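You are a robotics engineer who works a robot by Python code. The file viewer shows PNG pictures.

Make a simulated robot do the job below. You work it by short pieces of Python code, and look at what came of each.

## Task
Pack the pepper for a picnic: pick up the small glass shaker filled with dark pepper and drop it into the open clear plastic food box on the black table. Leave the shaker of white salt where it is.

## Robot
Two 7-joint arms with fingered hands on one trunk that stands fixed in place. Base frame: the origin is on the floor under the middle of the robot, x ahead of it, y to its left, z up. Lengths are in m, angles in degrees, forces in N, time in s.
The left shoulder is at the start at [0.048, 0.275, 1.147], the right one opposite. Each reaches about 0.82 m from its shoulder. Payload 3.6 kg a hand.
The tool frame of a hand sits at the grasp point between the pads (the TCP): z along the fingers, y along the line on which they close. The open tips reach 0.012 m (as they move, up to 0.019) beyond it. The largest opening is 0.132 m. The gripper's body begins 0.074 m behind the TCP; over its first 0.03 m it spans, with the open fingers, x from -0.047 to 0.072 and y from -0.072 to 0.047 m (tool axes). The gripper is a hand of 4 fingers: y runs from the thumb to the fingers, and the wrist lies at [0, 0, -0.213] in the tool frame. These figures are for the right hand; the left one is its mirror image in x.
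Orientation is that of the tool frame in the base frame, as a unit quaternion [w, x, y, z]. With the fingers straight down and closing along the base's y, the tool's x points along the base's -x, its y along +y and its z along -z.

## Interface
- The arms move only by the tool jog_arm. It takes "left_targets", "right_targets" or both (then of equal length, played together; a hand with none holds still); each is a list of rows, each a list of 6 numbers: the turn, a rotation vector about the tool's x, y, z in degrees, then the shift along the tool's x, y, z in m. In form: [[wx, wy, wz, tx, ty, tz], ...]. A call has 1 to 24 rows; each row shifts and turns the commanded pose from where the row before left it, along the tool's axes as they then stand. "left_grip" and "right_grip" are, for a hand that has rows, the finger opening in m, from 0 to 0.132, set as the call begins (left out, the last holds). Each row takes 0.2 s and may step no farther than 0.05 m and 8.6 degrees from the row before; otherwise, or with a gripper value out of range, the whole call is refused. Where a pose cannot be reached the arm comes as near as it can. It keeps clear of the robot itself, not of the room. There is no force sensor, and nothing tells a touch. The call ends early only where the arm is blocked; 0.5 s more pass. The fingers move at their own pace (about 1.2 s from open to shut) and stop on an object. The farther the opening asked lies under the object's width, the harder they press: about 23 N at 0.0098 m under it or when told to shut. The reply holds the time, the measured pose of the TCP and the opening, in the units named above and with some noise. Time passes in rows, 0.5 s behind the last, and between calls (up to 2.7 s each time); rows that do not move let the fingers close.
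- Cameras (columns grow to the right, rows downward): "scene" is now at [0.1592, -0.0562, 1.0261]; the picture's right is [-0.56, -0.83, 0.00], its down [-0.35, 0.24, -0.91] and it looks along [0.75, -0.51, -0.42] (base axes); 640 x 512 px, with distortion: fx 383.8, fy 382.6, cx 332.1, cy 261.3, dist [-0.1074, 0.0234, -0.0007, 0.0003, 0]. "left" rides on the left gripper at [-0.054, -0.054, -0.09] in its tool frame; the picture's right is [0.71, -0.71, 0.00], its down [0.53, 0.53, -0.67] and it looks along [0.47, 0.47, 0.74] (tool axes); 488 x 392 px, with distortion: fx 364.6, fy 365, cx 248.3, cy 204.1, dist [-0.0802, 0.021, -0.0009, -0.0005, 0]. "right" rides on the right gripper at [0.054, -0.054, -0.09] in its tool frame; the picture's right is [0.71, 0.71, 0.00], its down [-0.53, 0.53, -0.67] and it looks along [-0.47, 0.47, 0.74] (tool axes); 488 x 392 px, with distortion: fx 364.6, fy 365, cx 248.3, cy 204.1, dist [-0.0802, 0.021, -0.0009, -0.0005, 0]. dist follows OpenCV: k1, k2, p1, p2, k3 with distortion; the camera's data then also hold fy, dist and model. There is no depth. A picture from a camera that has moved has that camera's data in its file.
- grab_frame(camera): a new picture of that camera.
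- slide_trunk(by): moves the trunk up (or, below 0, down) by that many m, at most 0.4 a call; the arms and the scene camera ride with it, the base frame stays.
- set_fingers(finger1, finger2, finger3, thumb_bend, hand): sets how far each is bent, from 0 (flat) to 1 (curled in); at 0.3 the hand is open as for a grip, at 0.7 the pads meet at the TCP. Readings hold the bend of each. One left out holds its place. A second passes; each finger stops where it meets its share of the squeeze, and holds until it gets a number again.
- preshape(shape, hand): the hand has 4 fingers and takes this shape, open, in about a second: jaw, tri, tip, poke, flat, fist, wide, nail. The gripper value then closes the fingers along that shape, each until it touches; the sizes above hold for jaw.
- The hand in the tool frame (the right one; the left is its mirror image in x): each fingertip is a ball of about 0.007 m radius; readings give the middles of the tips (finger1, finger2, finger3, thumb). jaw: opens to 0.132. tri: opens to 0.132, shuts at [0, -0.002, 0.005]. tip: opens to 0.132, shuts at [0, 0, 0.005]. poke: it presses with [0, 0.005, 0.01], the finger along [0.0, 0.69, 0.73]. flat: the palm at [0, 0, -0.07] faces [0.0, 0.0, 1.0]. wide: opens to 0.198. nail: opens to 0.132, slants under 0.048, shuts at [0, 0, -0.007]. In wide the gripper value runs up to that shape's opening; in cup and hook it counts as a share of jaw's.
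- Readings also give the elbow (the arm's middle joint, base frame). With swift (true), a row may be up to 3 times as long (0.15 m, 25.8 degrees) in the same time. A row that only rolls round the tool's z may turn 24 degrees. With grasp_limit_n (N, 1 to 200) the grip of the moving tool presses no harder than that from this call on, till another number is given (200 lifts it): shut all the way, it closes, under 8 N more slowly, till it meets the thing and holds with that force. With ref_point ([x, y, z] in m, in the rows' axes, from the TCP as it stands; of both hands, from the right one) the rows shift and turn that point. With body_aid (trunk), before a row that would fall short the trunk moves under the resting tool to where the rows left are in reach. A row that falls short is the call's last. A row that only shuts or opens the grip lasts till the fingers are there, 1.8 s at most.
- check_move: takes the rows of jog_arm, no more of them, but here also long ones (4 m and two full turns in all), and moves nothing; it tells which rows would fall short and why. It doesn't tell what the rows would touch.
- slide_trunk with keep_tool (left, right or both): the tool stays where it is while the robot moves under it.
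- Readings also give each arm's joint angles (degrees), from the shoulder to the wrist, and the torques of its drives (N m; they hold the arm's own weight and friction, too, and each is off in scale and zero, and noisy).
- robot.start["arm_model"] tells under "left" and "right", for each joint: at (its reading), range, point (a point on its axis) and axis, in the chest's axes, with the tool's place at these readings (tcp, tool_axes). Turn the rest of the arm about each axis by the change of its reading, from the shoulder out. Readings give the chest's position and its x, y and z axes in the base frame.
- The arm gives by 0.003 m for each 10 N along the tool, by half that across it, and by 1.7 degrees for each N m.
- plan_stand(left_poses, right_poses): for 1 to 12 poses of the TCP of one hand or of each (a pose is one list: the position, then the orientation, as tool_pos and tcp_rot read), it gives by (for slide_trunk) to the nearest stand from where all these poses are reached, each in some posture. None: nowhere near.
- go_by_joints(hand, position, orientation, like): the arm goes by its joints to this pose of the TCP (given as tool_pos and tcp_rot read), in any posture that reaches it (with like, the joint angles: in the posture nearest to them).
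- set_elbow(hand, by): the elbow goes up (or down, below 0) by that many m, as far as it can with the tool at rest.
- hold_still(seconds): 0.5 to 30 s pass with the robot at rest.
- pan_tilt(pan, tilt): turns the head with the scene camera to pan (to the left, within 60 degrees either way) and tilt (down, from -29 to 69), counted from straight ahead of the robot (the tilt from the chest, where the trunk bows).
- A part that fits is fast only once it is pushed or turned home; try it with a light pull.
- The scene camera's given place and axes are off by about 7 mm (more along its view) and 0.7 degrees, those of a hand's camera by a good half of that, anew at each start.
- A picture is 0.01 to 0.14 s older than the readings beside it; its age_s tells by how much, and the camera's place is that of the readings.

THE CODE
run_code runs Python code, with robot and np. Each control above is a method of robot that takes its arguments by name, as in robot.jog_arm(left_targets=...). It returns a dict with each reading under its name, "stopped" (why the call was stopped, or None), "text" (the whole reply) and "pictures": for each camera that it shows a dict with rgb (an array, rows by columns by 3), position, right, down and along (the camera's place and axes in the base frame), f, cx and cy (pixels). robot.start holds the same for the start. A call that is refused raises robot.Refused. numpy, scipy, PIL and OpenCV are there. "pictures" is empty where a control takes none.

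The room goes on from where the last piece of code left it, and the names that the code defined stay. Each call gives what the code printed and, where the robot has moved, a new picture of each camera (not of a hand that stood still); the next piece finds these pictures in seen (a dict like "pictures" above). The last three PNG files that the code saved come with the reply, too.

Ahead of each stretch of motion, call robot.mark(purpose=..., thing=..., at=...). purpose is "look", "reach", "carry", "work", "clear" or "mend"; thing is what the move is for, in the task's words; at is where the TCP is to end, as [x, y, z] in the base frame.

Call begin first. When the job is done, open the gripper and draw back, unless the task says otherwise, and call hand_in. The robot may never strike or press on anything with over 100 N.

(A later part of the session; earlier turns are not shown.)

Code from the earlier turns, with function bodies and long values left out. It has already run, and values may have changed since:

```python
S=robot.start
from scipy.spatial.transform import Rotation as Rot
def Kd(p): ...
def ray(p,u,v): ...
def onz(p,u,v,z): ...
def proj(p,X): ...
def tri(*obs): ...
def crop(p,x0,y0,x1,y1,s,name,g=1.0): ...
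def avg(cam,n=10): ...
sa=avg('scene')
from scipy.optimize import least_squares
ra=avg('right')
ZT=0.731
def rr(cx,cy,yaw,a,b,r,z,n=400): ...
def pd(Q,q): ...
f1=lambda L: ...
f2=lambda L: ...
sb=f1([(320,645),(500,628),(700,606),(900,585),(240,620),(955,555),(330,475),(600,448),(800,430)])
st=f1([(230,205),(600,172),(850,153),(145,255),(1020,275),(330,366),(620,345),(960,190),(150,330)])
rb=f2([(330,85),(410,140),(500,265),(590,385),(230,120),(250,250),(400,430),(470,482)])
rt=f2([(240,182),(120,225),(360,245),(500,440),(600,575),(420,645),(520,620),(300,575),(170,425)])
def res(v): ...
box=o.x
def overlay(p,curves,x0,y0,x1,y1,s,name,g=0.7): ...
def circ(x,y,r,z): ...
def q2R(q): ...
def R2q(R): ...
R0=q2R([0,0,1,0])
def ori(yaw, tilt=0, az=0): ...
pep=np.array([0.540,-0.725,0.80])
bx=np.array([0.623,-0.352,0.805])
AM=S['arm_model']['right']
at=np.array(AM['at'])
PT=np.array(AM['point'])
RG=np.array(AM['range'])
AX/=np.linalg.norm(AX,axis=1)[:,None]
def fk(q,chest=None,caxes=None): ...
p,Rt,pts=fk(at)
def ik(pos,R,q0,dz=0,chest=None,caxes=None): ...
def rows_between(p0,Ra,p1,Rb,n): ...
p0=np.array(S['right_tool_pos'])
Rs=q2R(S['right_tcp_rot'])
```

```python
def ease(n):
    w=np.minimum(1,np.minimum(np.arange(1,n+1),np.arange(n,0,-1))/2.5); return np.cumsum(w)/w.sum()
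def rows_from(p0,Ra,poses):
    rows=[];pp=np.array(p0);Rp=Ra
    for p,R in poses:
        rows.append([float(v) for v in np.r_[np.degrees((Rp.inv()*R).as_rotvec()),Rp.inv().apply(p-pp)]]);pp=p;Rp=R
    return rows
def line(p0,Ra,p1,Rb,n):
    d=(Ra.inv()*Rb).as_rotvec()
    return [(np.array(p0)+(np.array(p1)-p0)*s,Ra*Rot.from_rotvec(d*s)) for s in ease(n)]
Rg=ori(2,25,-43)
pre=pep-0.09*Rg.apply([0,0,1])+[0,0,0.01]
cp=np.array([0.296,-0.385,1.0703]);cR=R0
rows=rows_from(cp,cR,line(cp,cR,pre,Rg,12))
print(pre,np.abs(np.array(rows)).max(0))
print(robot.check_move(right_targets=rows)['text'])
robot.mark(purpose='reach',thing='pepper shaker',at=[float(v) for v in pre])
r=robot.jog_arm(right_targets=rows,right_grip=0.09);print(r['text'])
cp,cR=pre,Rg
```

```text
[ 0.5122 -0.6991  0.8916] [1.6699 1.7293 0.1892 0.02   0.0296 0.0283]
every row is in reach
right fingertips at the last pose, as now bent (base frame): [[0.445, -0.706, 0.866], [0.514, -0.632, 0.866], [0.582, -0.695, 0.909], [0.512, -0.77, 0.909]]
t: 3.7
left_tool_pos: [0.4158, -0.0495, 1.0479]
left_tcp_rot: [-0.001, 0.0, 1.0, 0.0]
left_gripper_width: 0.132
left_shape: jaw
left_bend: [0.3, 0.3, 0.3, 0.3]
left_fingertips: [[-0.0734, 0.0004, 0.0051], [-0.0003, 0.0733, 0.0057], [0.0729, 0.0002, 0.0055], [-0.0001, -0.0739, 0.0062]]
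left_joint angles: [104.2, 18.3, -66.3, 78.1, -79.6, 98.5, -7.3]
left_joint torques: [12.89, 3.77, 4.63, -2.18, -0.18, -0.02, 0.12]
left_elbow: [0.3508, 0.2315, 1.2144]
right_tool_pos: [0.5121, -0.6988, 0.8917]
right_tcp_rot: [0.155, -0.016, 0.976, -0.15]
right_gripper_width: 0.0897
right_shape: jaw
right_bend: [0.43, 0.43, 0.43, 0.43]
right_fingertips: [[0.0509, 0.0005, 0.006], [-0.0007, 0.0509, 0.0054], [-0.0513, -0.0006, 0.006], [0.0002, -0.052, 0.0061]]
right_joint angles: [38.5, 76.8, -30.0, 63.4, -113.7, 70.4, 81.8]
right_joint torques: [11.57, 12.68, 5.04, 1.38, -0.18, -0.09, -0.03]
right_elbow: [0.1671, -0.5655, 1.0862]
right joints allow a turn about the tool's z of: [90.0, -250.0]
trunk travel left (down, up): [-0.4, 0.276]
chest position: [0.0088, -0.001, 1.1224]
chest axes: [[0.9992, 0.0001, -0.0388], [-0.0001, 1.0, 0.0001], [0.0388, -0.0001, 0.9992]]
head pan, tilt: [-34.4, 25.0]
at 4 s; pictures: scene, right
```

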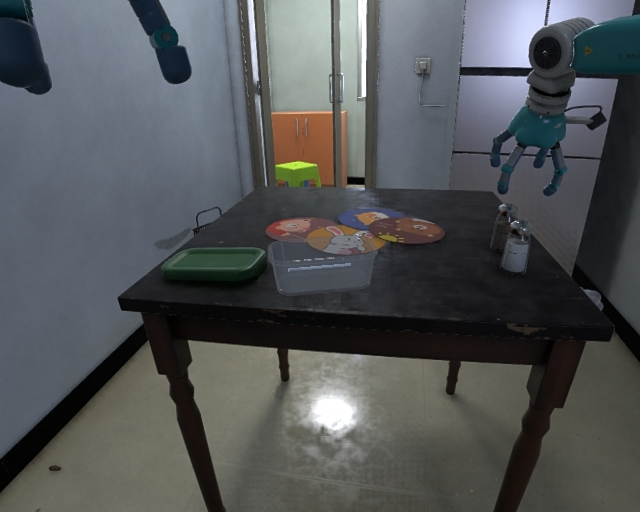

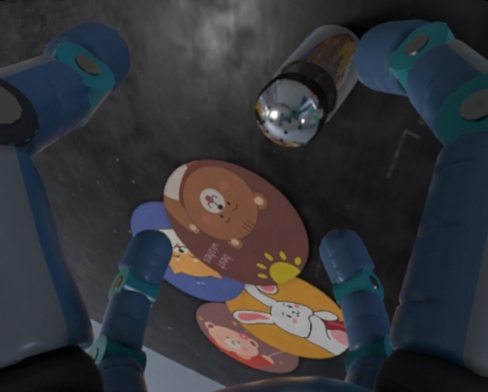

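```python
r1=avg('right');s1=avg('scene')
cur=[]
for x,y in((0.471,-0.657),(0.541,-0.724)):
    cur+=[circ(x,y,0.022,ZT),circ(x,y,0.02,ZT+0.06),circ(x,y,0.018,ZT+0.075),circ(x,y,0.004,ZT+0.09)]
overlay(r1,cur,0,0,488,392,3,'a.png',0.6)
crop(r1,240,10,380,160,7,'b.png',0.6)
crop(s1,460,80,620,290,5,'c.png',0.6)
print(r1['position'],proj(r1,[[0.471,-0.657,0.82],[0.541,-0.724,0.82]]))
print(tri((r1,288,116),(sa,470+38.5,185+20.5)))
```

```text
[ 0.4308 -0.7291  0.9731] [[442.8254 138.4642]
 [237.2642  91.8607]]
(array([ 0.5247, -0.7004,  0.8265]), [0.0024473592327225397, 0.002447359232722806])
at 4 s; pictures: a.png, b.png, c.png
```

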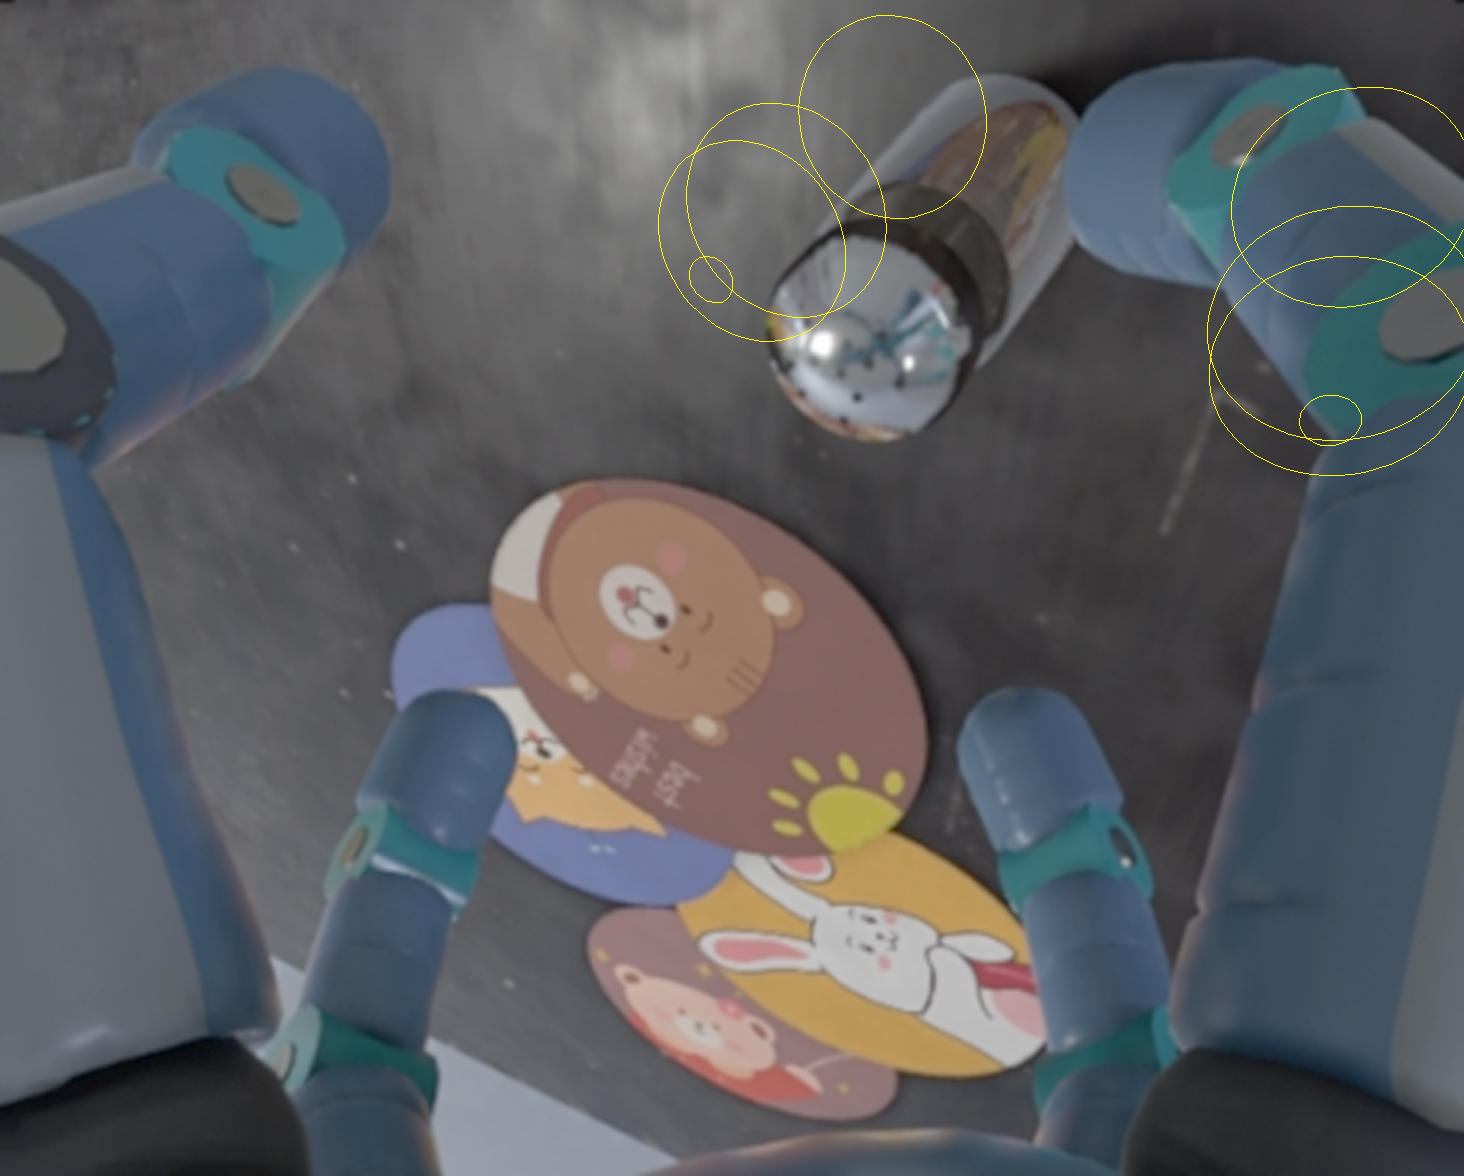

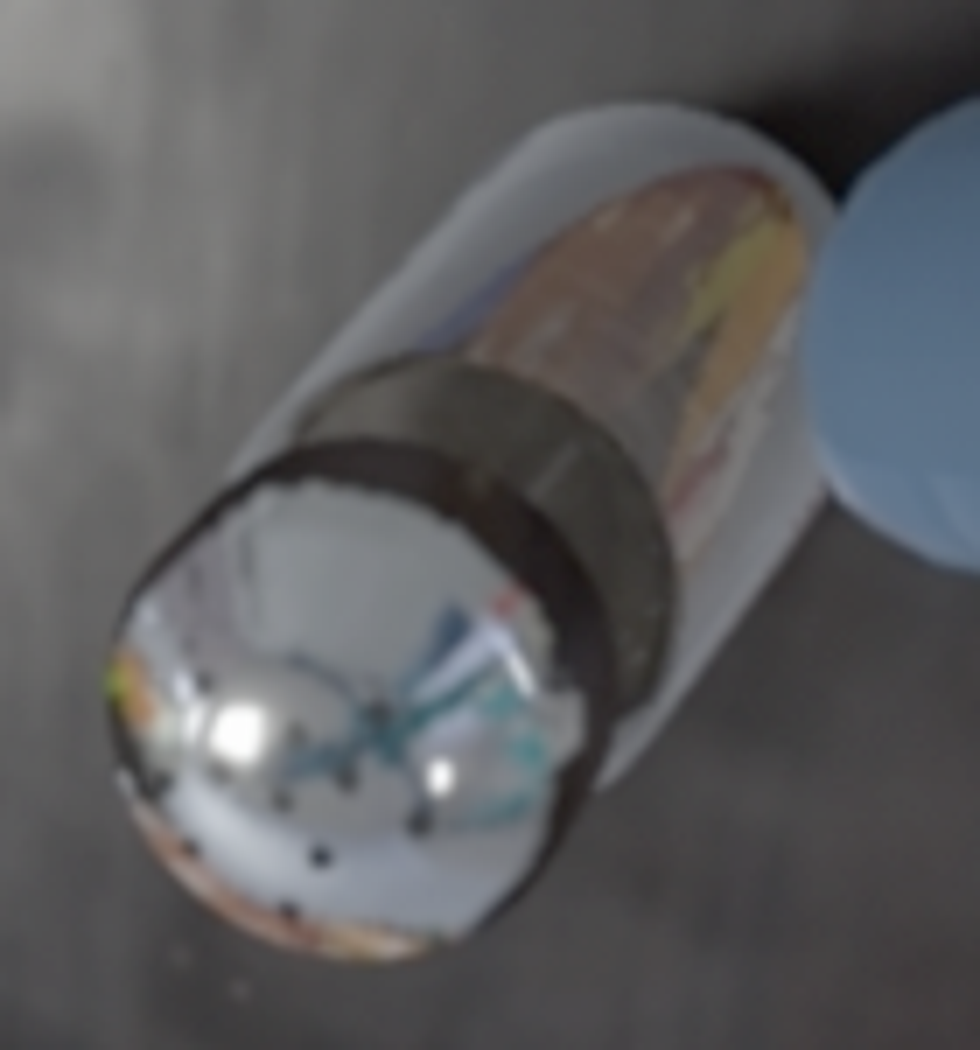

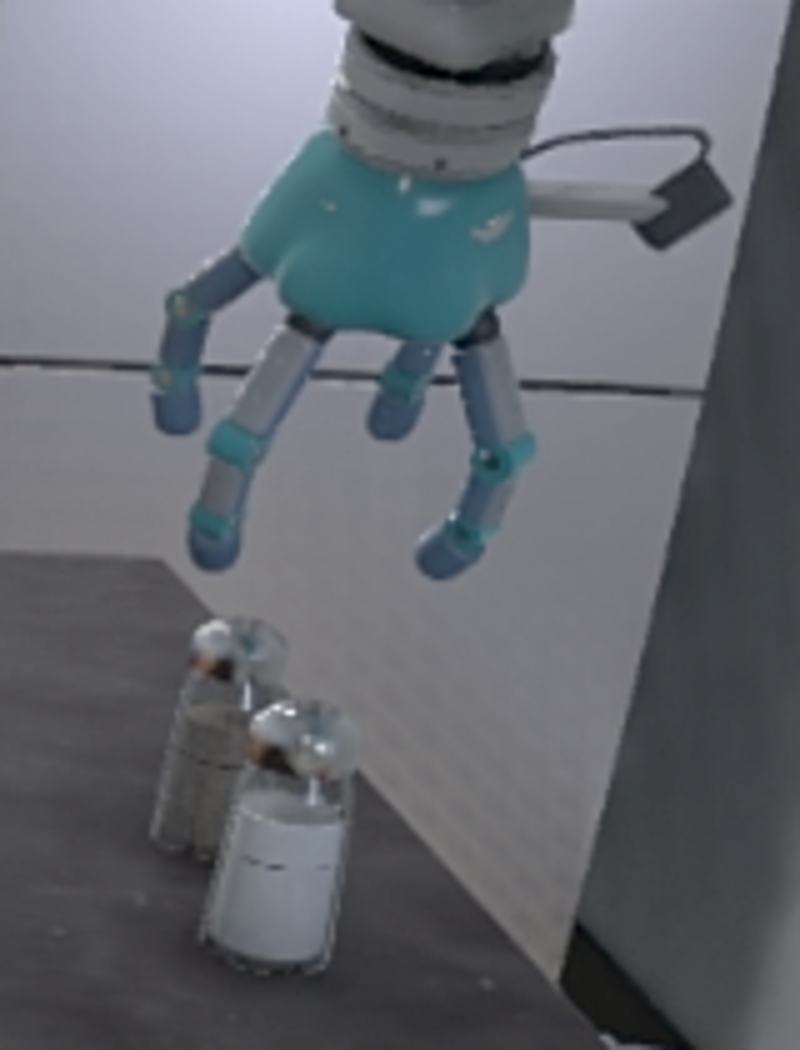

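```python
tp=np.array(r['right_tool_pos']);tR=Rg
tips_t=np.array([[0.0515,0,0.006],[0,0.0515,0.006],[-0.0515,0,0.006],[0,-0.0515,0.006]])
tips=tR.apply(tips_t)+pre
print(tips)
print((proj(s1,tips)+.5-[460,80])*5)
print((proj(r1,tips)+.5)*3)
def sph(p,X,rad):
    d=X-p['position'];d/=np.linalg.norm(d);u=np.cross(d,[0,0,1.]);u/=np.linalg.norm(u);v=np.cross(d,u)
    t=np.linspace(0,2*np.pi,40);return X+rad*(np.outer(np.cos(t),u)+np.outer(np.sin(t),v))
overlay(s1,[sph(s1,X,0.007) for X in tips],480,140,580,205,10,'a.png',0.6)
overlay(r1,[sph(r1,X,0.007) for X in tips],0,0,488,392,3,'b.png',0.6)
crop(s1,300,200,450,260,9,'c.png',0.6)
```

```text
[[ 0.4651 -0.7049  0.8707]
 [ 0.5147 -0.6516  0.8707]
 [ 0.563  -0.6967  0.9015]
 [ 0.5133 -0.7499  0.9015]]
[[435.2706 552.0193]
 [219.279  539.8369]
 [187.46   413.5859]
 [388.9309 424.2288]]
[[1128.8288  245.4346]
 [1006.8087  762.6204]
 [ 471.3782  764.1321]
 [ 340.0118  247.4888]]
at 4 s; pictures: a.png, b.png, c.png
```

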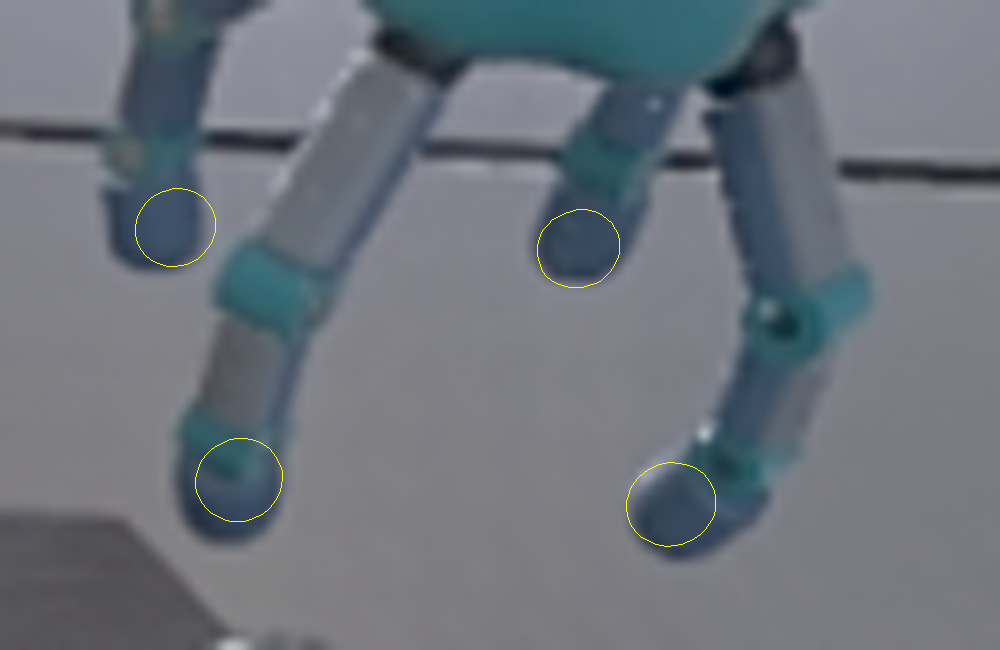

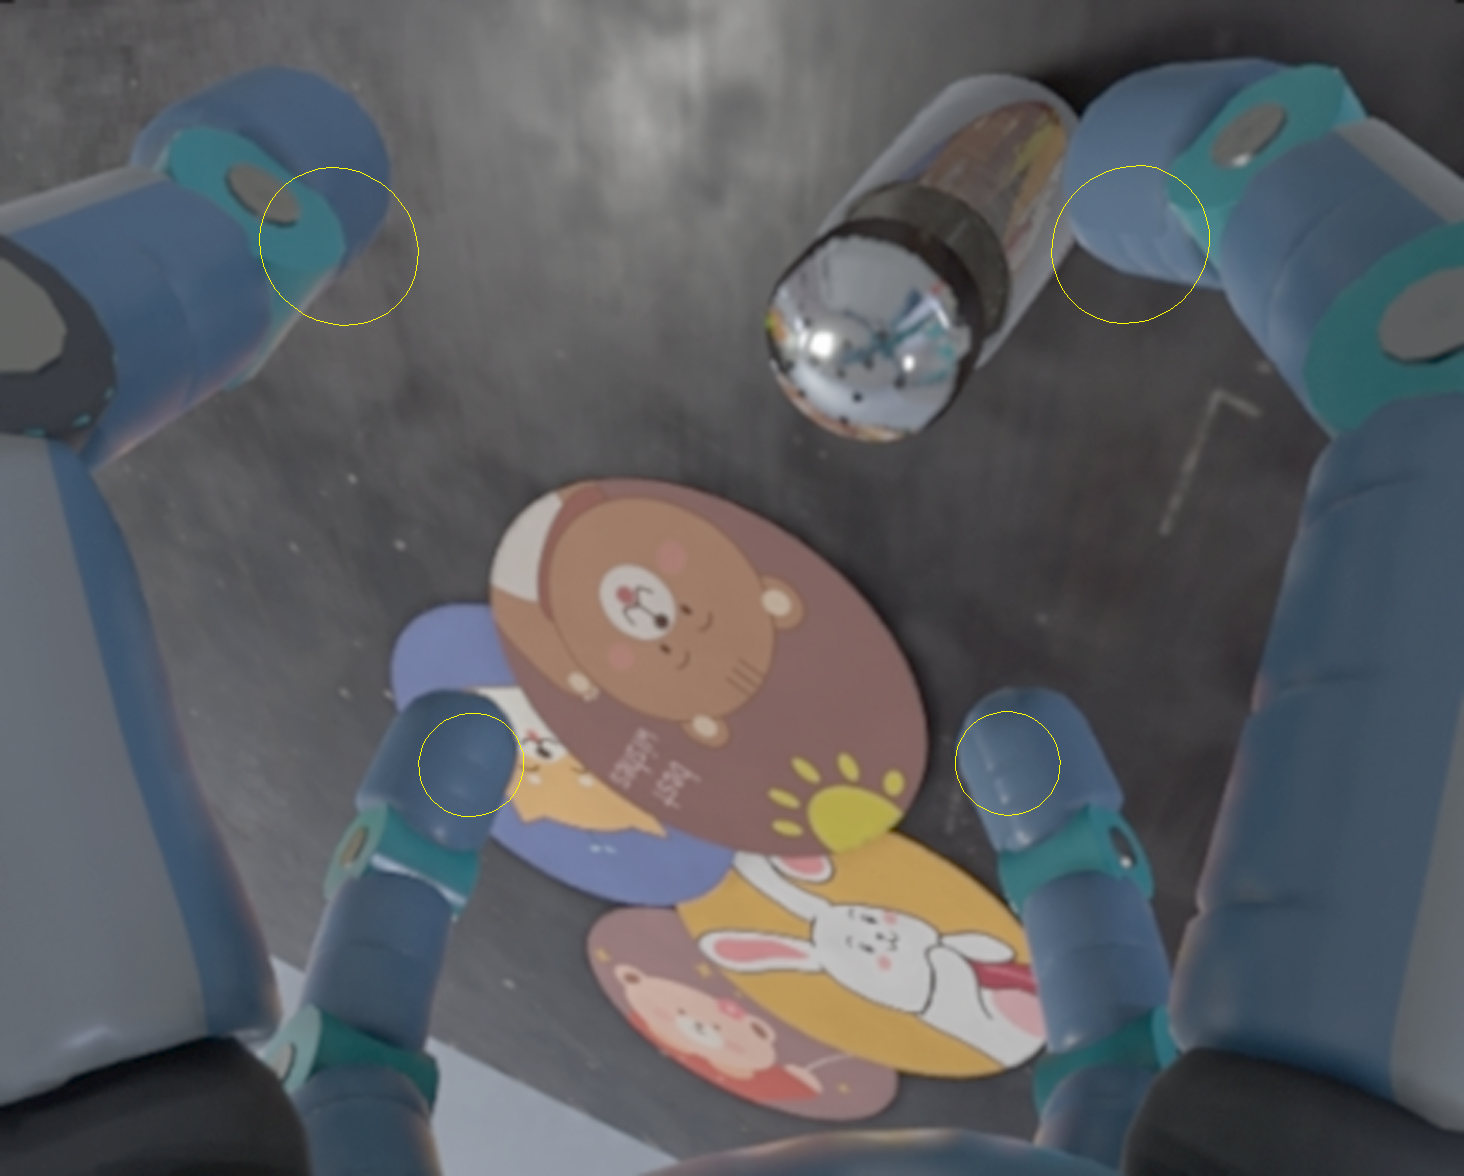

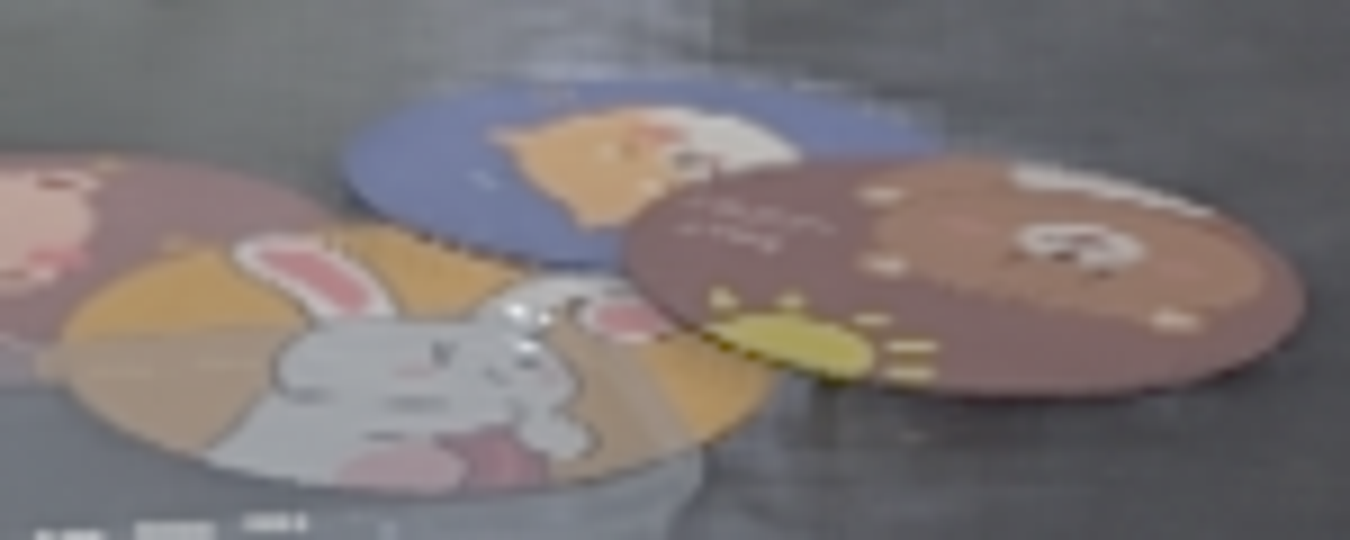

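```python
fs=lambda x,y:(300+x/9-.5,200+y/9-.5); fh=lambda x,y:(x/3-.5,y/3-.5)
M=[((1175,321),(777,603)),((885,264),(705,727)),((881,194),(580,684)),((1081,246),(637,602)),((911,373),(894,782)),((912,347),(848,767)),((872,320),(806,770)),((791,300),(785,798)),((722,298),(787,828)),((315,277),(762,952)),((485,180),(602,849)),((490,135),(666,834))]
feats=[[('s',s1,fs(*a)),('h',r1,fh(*b))] for a,b in M]
for f in feats: print(tri(*[(p,*uv) for _,p,uv in f]))
feats0=[[('s',sa,(117.8,297)),('h',ra,(30+836/5-.5,120+890/5-.5))],
 [('s',sa,(100+465/4-.5,180+492/4-.5)),('h',ra,(30+758/5-.5,120+624/5-.5))],
 [('s',sa,(100+522/4-.5,180+499/4-.5)),('h',ra,(30+755/5-.5,120+578/5-.5))]]
def adj(p,e):
    B=np.array([p['right'],p['down'],p['along']]).T
    B=Rot.from_matrix(B).as_matrix()
    B2=B@Rot.from_rotvec(e[3:]).as_matrix();q=dict(p)
    q['position']=p['position']+B@e[:3];q['right'],q['down'],q['along']=B2.T;return q
st_obs=np.array([(678,512),(226,495),(155,226),(582,236)])/10+[480,140]-.5
ht_obs=np.array([(1160,178),(1022,752),(452,754),(292,168)])/3-.5
allf=feats+feats0
X0=np.array([tri(*[(p,*uv) for _,p,uv in f])[0] for f in allf])
def res(v):
    es,eh=v[:6],v[6:12];dr,dzt,zt=v[12:15];X=v[15:].reshape(-1,3)
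    out=list(es/[.004,.004,.006,.007,.007,.007])+list(eh/[.0022,.0022,.003,.004,.004,.004])+[dr/.003,dzt/.003]
    for i,(f,x) in enumerate(zip(allf,X)):
        for k,p,uv in f: out+=list((proj(adj(p,es if k=='s' else eh),x)[0]-uv)/0.6)
        out.append((x[2]-zt-0.005)/0.003 if i<len(feats) else (x[2]-zt)/0.0005)
    tt=tips_t*[1+dr/0.0515,1+dr/0.0515,1]+[0,0,dzt];T=Rg.apply(tt)+pre
    out+=list(((proj(adj(s1,es),T)-st_obs)/0.8).ravel())+list(((proj(adj(r1,eh),T)-ht_obs)/5).ravel())
    return out
o=least_squares(res,np.r_[np.zeros(14),0.731,X0.ravel()],x_scale=0.003)
es,eh=o.x[:6],o.x[6:12];print(es,eh,o.x[12:15],o.cost);print(o.x[15:].reshape(-1,3)[:,2]);print(np.round(o.fun[-16:],1))
ZT=o.x[14]
s1a,saa,r1a,raa=adj(s1,es),adj(sa,es),adj(r1,eh),adj(ra,eh)
hole=(240+283/7-.5,10+800/7-.5)
print(tri((r1a,*hole),(saa,470+38.5-.5,185+19.5-.5)))
print(tri((r1a,*fh(872,335)),(saa,470+37.7-.5,185+24.5-.5)))
```

```text
(array([ 0.6499, -0.635 ,  0.7438]), [0.00045688550640615917, 0.0004568855064061675])
(array([ 0.7136, -0.6042,  0.7448]), [0.000807430807860216, 0.0008074308078601347])
(array([ 0.7514, -0.6386,  0.7448]), [0.000701461374537522, 0.0007014613745374774])
(array([ 0.6991, -0.6557,  0.7431]), [0.0005748093120165402, 0.0005748093120164941])
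(array([ 0.6593, -0.5609,  0.7449]), [0.0007788787416986533, 0.0007788787416985722])
(array([ 0.6708, -0.5719,  0.7451]), [0.0010560635358540865, 0.001056063535854137])
(array([ 0.6875, -0.5755,  0.7453]), [0.0009502110854248973, 0.0009502110854249617])
(array([ 0.7052, -0.567 ,  0.7461]), [0.000681479278179166, 0.0006814792781793223])
(array([ 0.7149, -0.5544,  0.7465]), [0.0009278790752371883, 0.0009278790752373606])
(array([ 0.7876, -0.4912,  0.7432]), [0.0016934121803379907, 0.0016934121803380677])
(array([ 0.82  , -0.5659,  0.7443]), [0.002090454375595399, 0.0020904543755954183])
(array([ 0.7959, -0.5567,  0.7496]), [0.01337301776937289, 0.013373017769372827])
[-0.0019 -0.0077  0.0064 -0.0079  0.0041  0.0103] [ 0.001   0.0006  0.0022 -0.0006  0.0011 -0.0015] [0.0035 0.0035 0.74  ] 179.50164990152646
[0.7443 0.7457 0.7457 0.7439 0.7457 0.746  0.7462 0.7469 0.7474 0.745
 0.7461 0.744  0.7399 0.74   0.74  ]
[ 1.5  0.8 -0.1  0.1 -0.  -0.7  0.5  0.5 -0.8  0.8 -0.7  0.  -0.3 -0.1
  0.3  1.5]
(array([ 0.5275, -0.6988,  0.8281]), [0.0005970238322221211, 0.0005970238322220455])
(array([ 0.5264, -0.699 ,  0.8181]), [0.0016848643522854256, 0.0016848643522853943])
at 4 s; pictures: none, as the robot has not moved
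```

```python
feats=feats[:-1];allf=feats+feats0
X0=np.array([tri(*[(p,*uv) for _,p,uv in f])[0] for f in allf])
o=least_squares(res,np.r_[np.zeros(14),0.738,X0.ravel()],x_scale=0.003)
es,eh=o.x[:6],o.x[6:12];print(es,eh,o.x[12:15],o.cost);print(o.x[15:].reshape(-1,3)[:,2]);print(np.round(o.fun[-16:],1))
ZT=o.x[14]
s1a,saa,r1a,raa=adj(s1,es),adj(sa,es),adj(r1,eh),adj(ra,eh)
top=tri((r1a,*hole),(saa,470+38.5-.5,185+19.5-.5));print(top)
print('salt',onz(saa,470+43.3-.5,185+85-.5,ZT))
def resb(v):
    cx,cy,yaw,a,b,A,B,h=v
    Bo=rr(cx,cy,yaw,a,b,0.02,ZT+0.002);T=rr(cx,cy,yaw,A,B,0.025,ZT+h)
    out=[]
    for p,L,C in((saa,sb,Bo),(saa,st,T),(raa,rb,Bo),(raa,rt,T)):
        Q=proj(p,C); out+=[pd(Q,np.array(q)) for q in L]
    return out
ob=least_squares(resb,box,x_scale=[.01,.01,.1,.01,.01,.01,.01,.01]);box=ob.x;print(box,np.degrees(box[2]),np.round(ob.fun,1))
salt=onz(saa,470+43.3-.5,185+85-.5,ZT)
def shaker(x,y,z): return [circ(x,y,0.0215,z+0.002),circ(x,y,0.02,z+0.052),circ(x,y,0.0175,z+0.068),circ(x,y,0.017,z+0.078),circ(x,y,0.002,z+0.088)]
cur=shaker(*top[0][:2],ZT)+shaker(*salt[:2],ZT)
overlay(r1a,cur,240,10,380,160,7,'a.png',0.6);overlay(saa,cur,470,185,560,295,10,'b.png',0.6)
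cx,cy,yaw,a,b,A,B,h=box
overlay(saa,[rr(cx,cy,yaw,a,b,0.02,ZT+.002),rr(cx,cy,yaw,A,B,0.025,ZT+h)],250,215,400,305,8,'c.png')
```

```text
[ 0.0005 -0.0031  0.0052  0.002   0.0008  0.0124] [ 0.0003  0.0021  0.0039  0.      0.004  -0.0011] [0.0028 0.0014 0.7425] 7.331648347692244
[0.7468 0.748  0.7481 0.7465 0.7478 0.7482 0.7484 0.749  0.7495 0.747
 0.7482 0.7424 0.7425 0.7426]
[ 0.7  0.1 -0.2 -0.3 -0.1 -0.2 -0.2  0.7 -0.1  0.2 -0.3  0.  -0.4 -0.
  0.1  0.9]
(array([ 0.527 , -0.6981,  0.8305]), [0.0001309134095034818, 0.0001309134095034959])
salt [ 0.4602 -0.6341  0.7425]
[ 0.6117 -0.3479  1.1438  0.0705  0.0332  0.0795  0.0418  0.0617] 65.53763698167482 [0.2 0.1 0.2 0.1 0.2 0.5 0.7 1.1 1.1 0.3 0.1 0.3 0.4 0.6 0.2 0.2 0.2 0.5
 0.4 0.2 0.1 0.4 0.7 0.9 1.1 0.2 0.4 0.8 0.4 1.4 0.3 0.1 1.2 1.  0.4]
at 4 s; pictures: a.png, b.png, c.png
```

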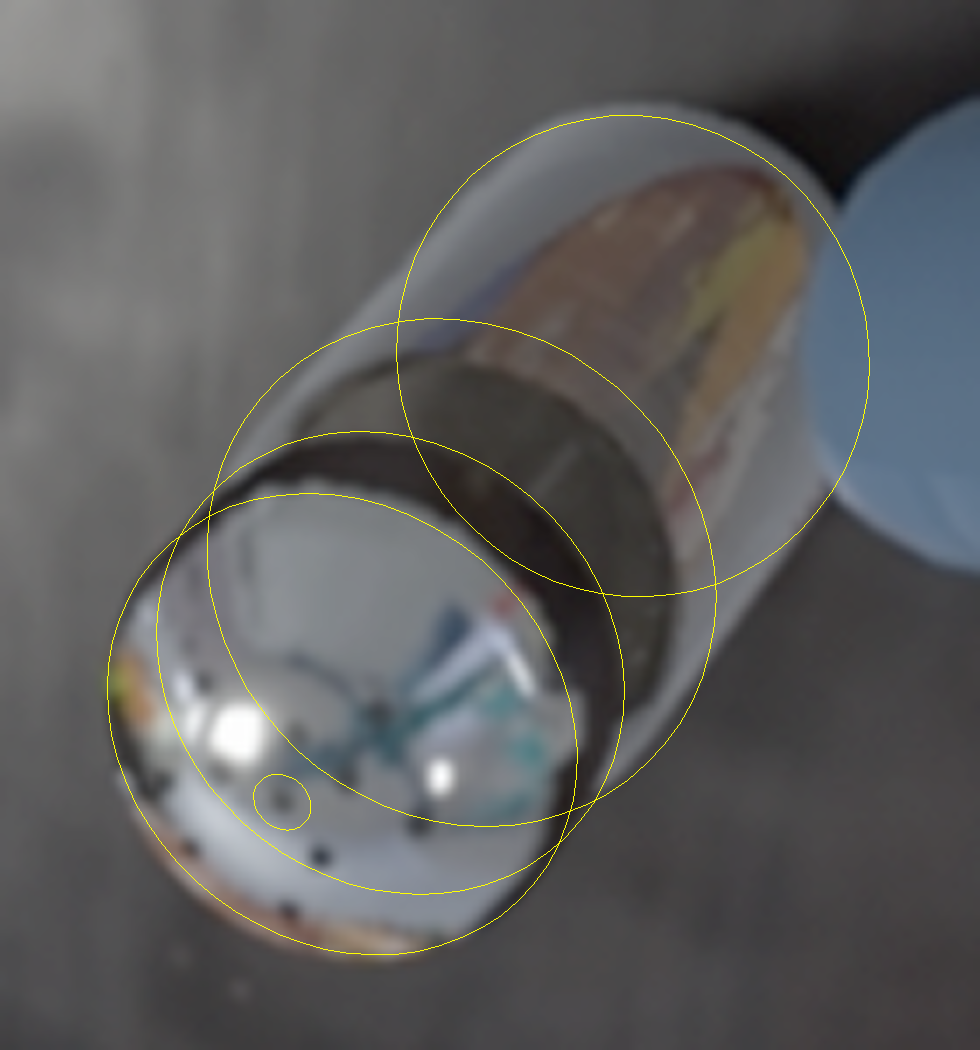

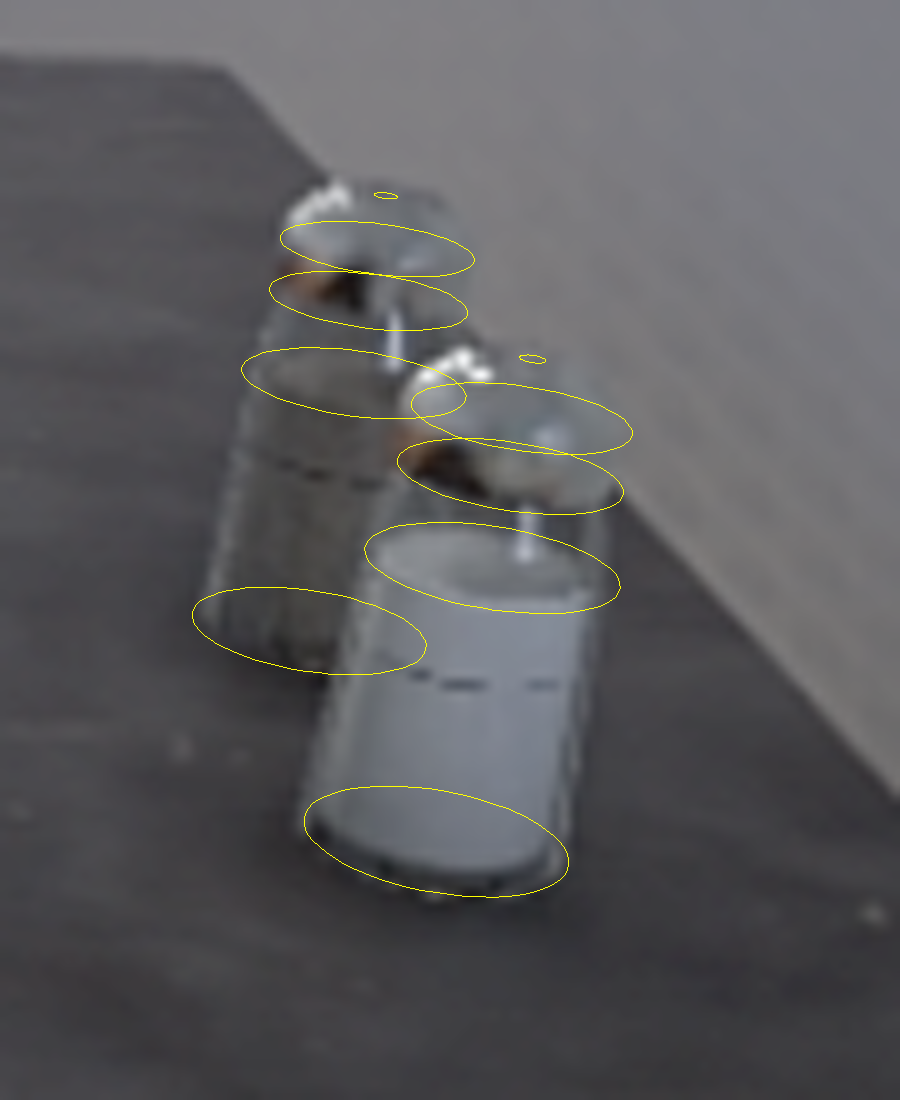

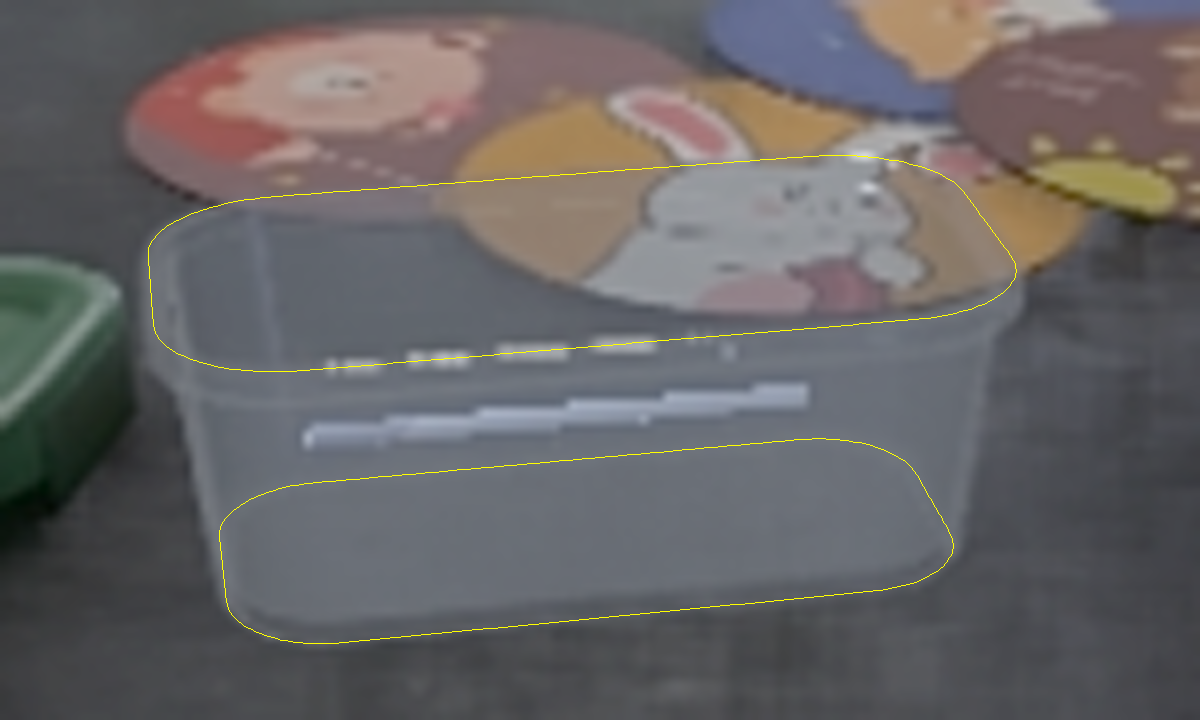

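```python
Rg2=ori(1.5,18,-43.5)
pepxy=np.array([0.527,-0.698])
g=np.r_[pepxy,0.803]-0.006*Rg2.apply([0,0,1])
rows=rows_from(cp,cR,line(cp,cR,g,Rg2,7))
c=robot.check_move(right_targets=rows)['text'];print(g,c)
print(ik(g,Rg2,np.array(r['right_joint angles'])))
if c.startswith('every row'):
    robot.mark(purpose='reach',thing='pepper shaker',at=[float(v) for v in g])
    r=robot.jog_arm(right_targets=rows);print(r['text'])
    cp,cR=g,Rg2
    s2=avg('scene',4);crop(s2,460,130,600,290,7,'a.png',0.6)
```

```text
[ 0.5257 -0.6967  0.8087] every row is in reach
right fingertips at the last pose, as now bent (base frame): [[0.477, -0.701, 0.792], [0.526, -0.648, 0.792], [0.576, -0.696, 0.814], [0.527, -0.749, 0.815]]
(array([  45.5552,   63.5744,  -33.705 ,   40.5561, -114.6164,   67.699 ,
         70.6662]), np.float64(0.00033422979701630014))
t: 5.4
left_tool_pos: [0.416, -0.0494, 1.0478]
left_tcp_rot: [-0.001, 0.0, 1.0, 0.0]
left_gripper_width: 0.132
left_shape: jaw
left_bend: [0.3, 0.3, 0.3, 0.3]
left_fingertips: [[-0.0734, 0.0004, 0.0051], [-0.0003, 0.0733, 0.0057], [0.0729, 0.0002, 0.0055], [-0.0001, -0.0739, 0.0062]]
left_joint angles: [104.2, 18.3, -66.3, 78.1, -79.6, 98.5, -7.3]
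left_joint torques: [12.66, 3.84, 4.44, -2.45, -0.13, -0.06, 0.12]
left_elbow: [0.3508, 0.2315, 1.2144]
right_tool_pos: [0.5255, -0.6976, 0.8096]
right_tcp_rot: [0.112, -0.015, 0.988, -0.109]
right_gripper_width: 0.0897
right_shape: jaw
right_bend: [0.43, 0.43, 0.43, 0.43]
right_fingertips: [[0.0509, 0.0005, 0.006], [-0.0007, 0.0509, 0.0054], [-0.0513, -0.0006, 0.006], [0.0002, -0.052, 0.0061]]
right_joint angles: [45.3, 64.1, -34.1, 41.3, -113.9, 67.6, 70.7]
right_joint torques: [12.35, 11.65, 3.29, 1.92, -0.17, -0.23, -0.02]
right_elbow: [0.2158, -0.5287, 1.0519]
right joints allow a turn about the tool's z of: [100.0, -240.0]
trunk travel left (down, up): [-0.4, 0.276]
chest position: [0.0089, -0.001, 1.1223]
chest axes: [[0.9992, 0.0001, -0.0389], [-0.0001, 1.0, 0.0], [0.0389, 0.0, 0.9992]]
head pan, tilt: [-34.4, 25.0]
at 5 s; pictures: scene, right, a.png
```

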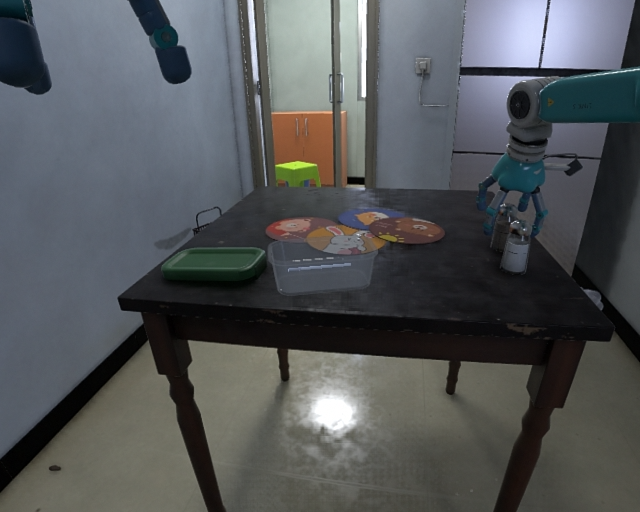

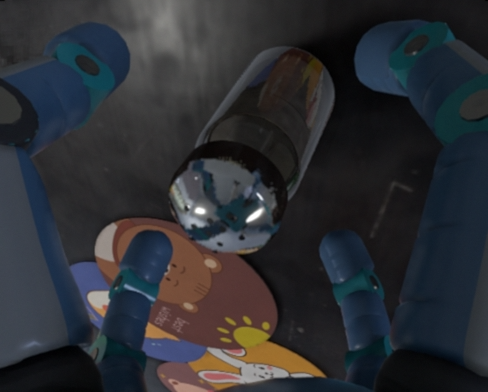

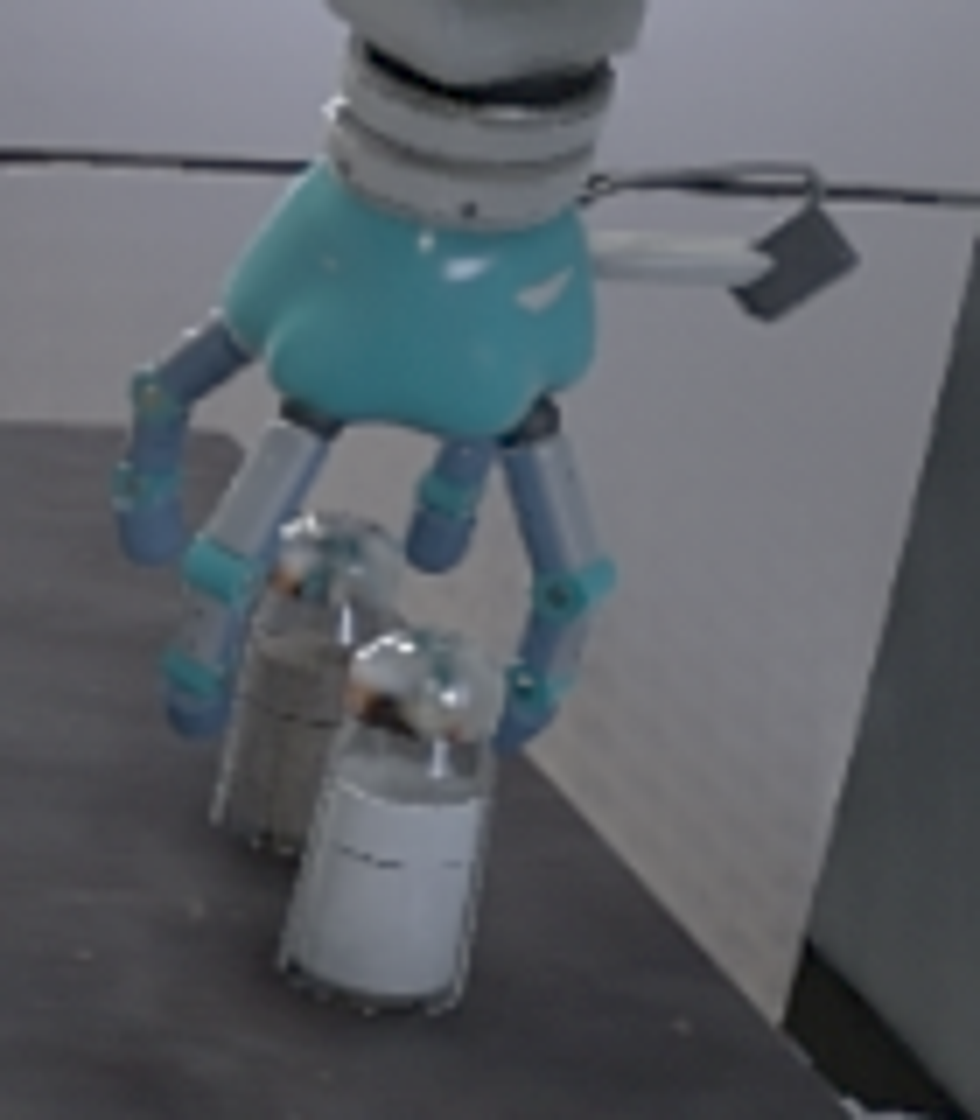

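```python
r2=avg('right',6);r2a=adj(r2,eh)
overlay(r2a,shaker(0.527,-0.698,ZT),150,30,350,270,5,'a.png',0.6)
crop(r2a,150,30,350,270,5,'b.png',0.6)
```

```text
at 5 s; pictures: a.png, b.png
```

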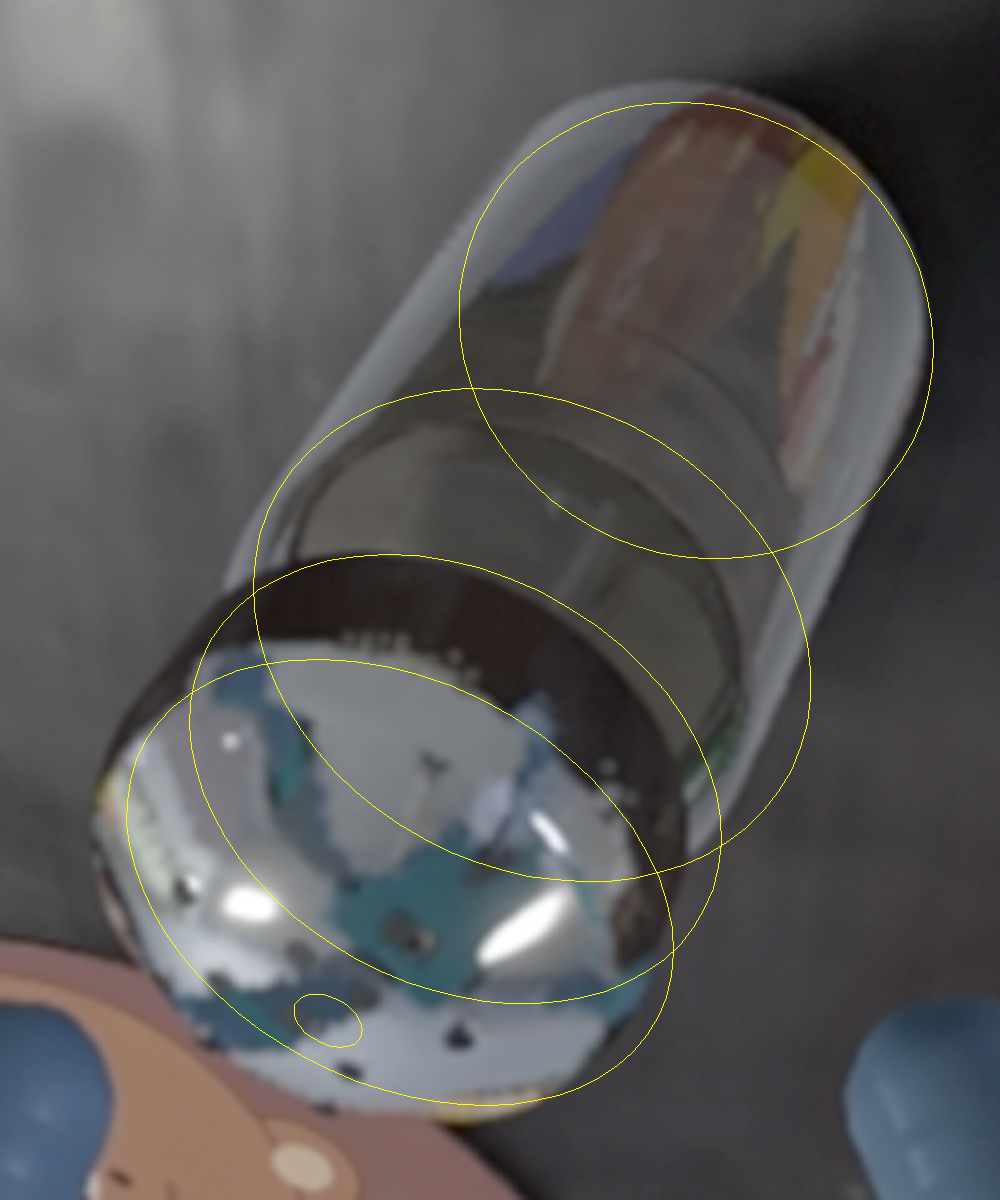

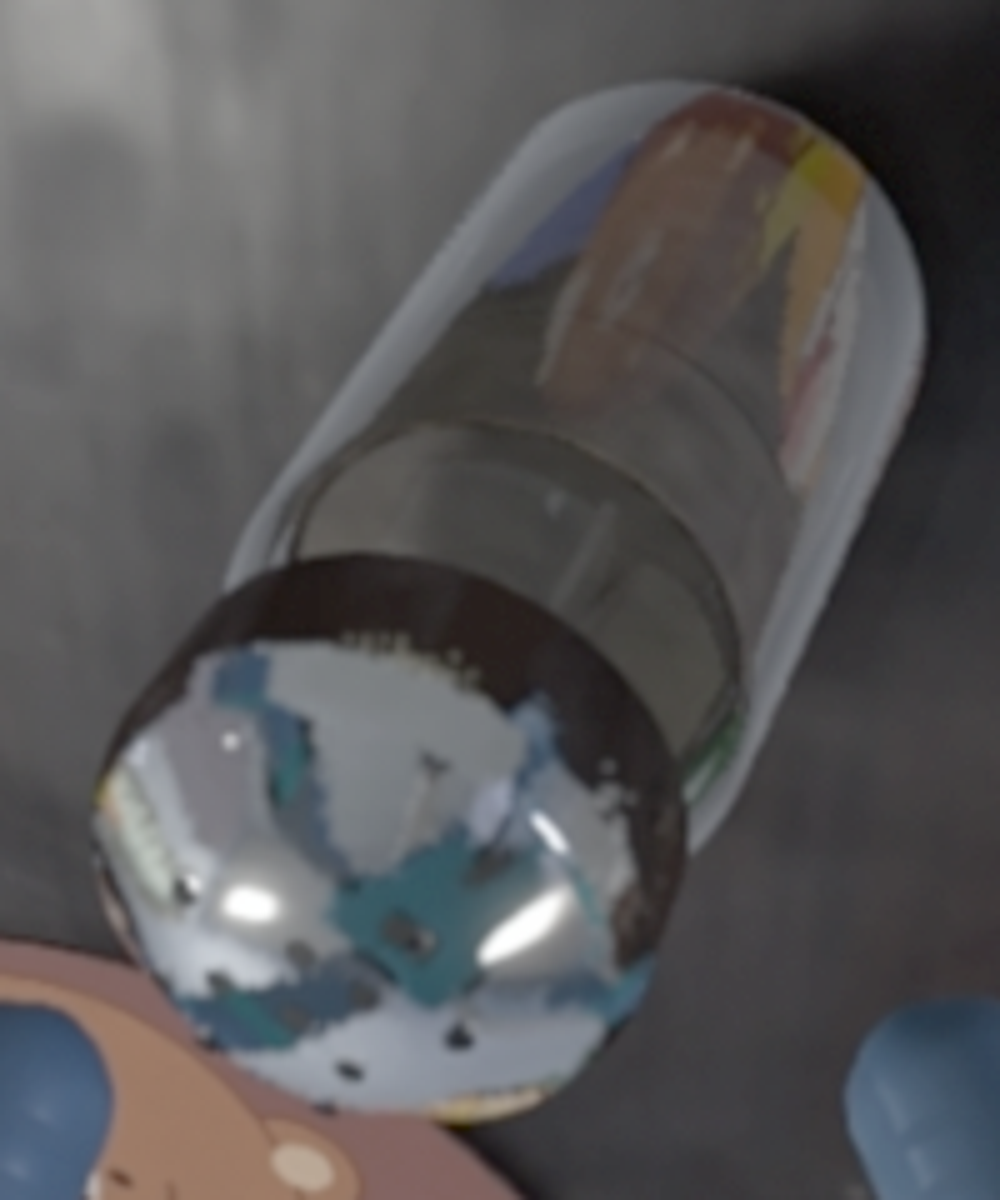

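```python
r=robot.jog_arm(right_targets=[[0,0,0,0,0,0]],right_grip=0.0,grasp_limit_n=12);print(r['text'])
s3=avg('scene',4);crop(s3,460,130,600,290,7,'a.png',0.6)
r3=avg('right',4);r3a=adj(r3,eh);overlay(r3a,shaker(0.527,-0.698,ZT),100,0,400,330,3,'b.png',0.6)
```

```text
t: 8.2
left_tool_pos: [0.4159, -0.0495, 1.0479]
left_tcp_rot: [-0.001, 0.0, 1.0, 0.0]
left_gripper_width: 0.132
left_shape: jaw
left_bend: [0.3, 0.3, 0.3, 0.3]
left_fingertips: [[-0.0734, 0.0004, 0.0051], [-0.0003, 0.0733, 0.0057], [0.0729, 0.0002, 0.0055], [-0.0001, -0.0739, 0.0062]]
left_joint angles: [104.2, 18.3, -66.3, 78.1, -79.6, 98.5, -7.3]
left_joint torques: [12.8, 3.65, 4.51, -1.97, -0.17, -0.05, 0.09]
left_elbow: [0.3508, 0.2315, 1.2144]
right_tool_pos: [0.5253, -0.6967, 0.8095]
right_tcp_rot: [0.111, -0.015, 0.988, -0.109]
right_gripper_width: 0.031
right_shape: jaw
right_bend: [0.6, 0.61, 0.61, 0.6]
right_fingertips: [[0.0231, 0.0008, 0.0047], [0.0006, 0.0219, 0.0052], [-0.0206, 0.0001, 0.0046], [0.0009, -0.0226, 0.0052]]
right_joint angles: [45.2, 64.2, -34.1, 41.4, -113.9, 67.6, 70.7]
right_joint torques: [13.32, 11.24, 3.66, 1.32, -0.15, -0.21, -0.08]
right_elbow: [0.2176, -0.5264, 1.0512]
right joints allow a turn about the tool's z of: [100.0, -240.0]
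trunk travel left (down, up): [-0.4, 0.276]
chest position: [0.0088, -0.001, 1.1223]
chest axes: [[0.9992, 0.0, -0.0388], [0.0, 1.0, 0.0001], [0.0388, -0.0001, 0.9992]]
head pan, tilt: [-34.4, 25.0]
at 8 s; pictures: scene, right, a.png, b.png
```

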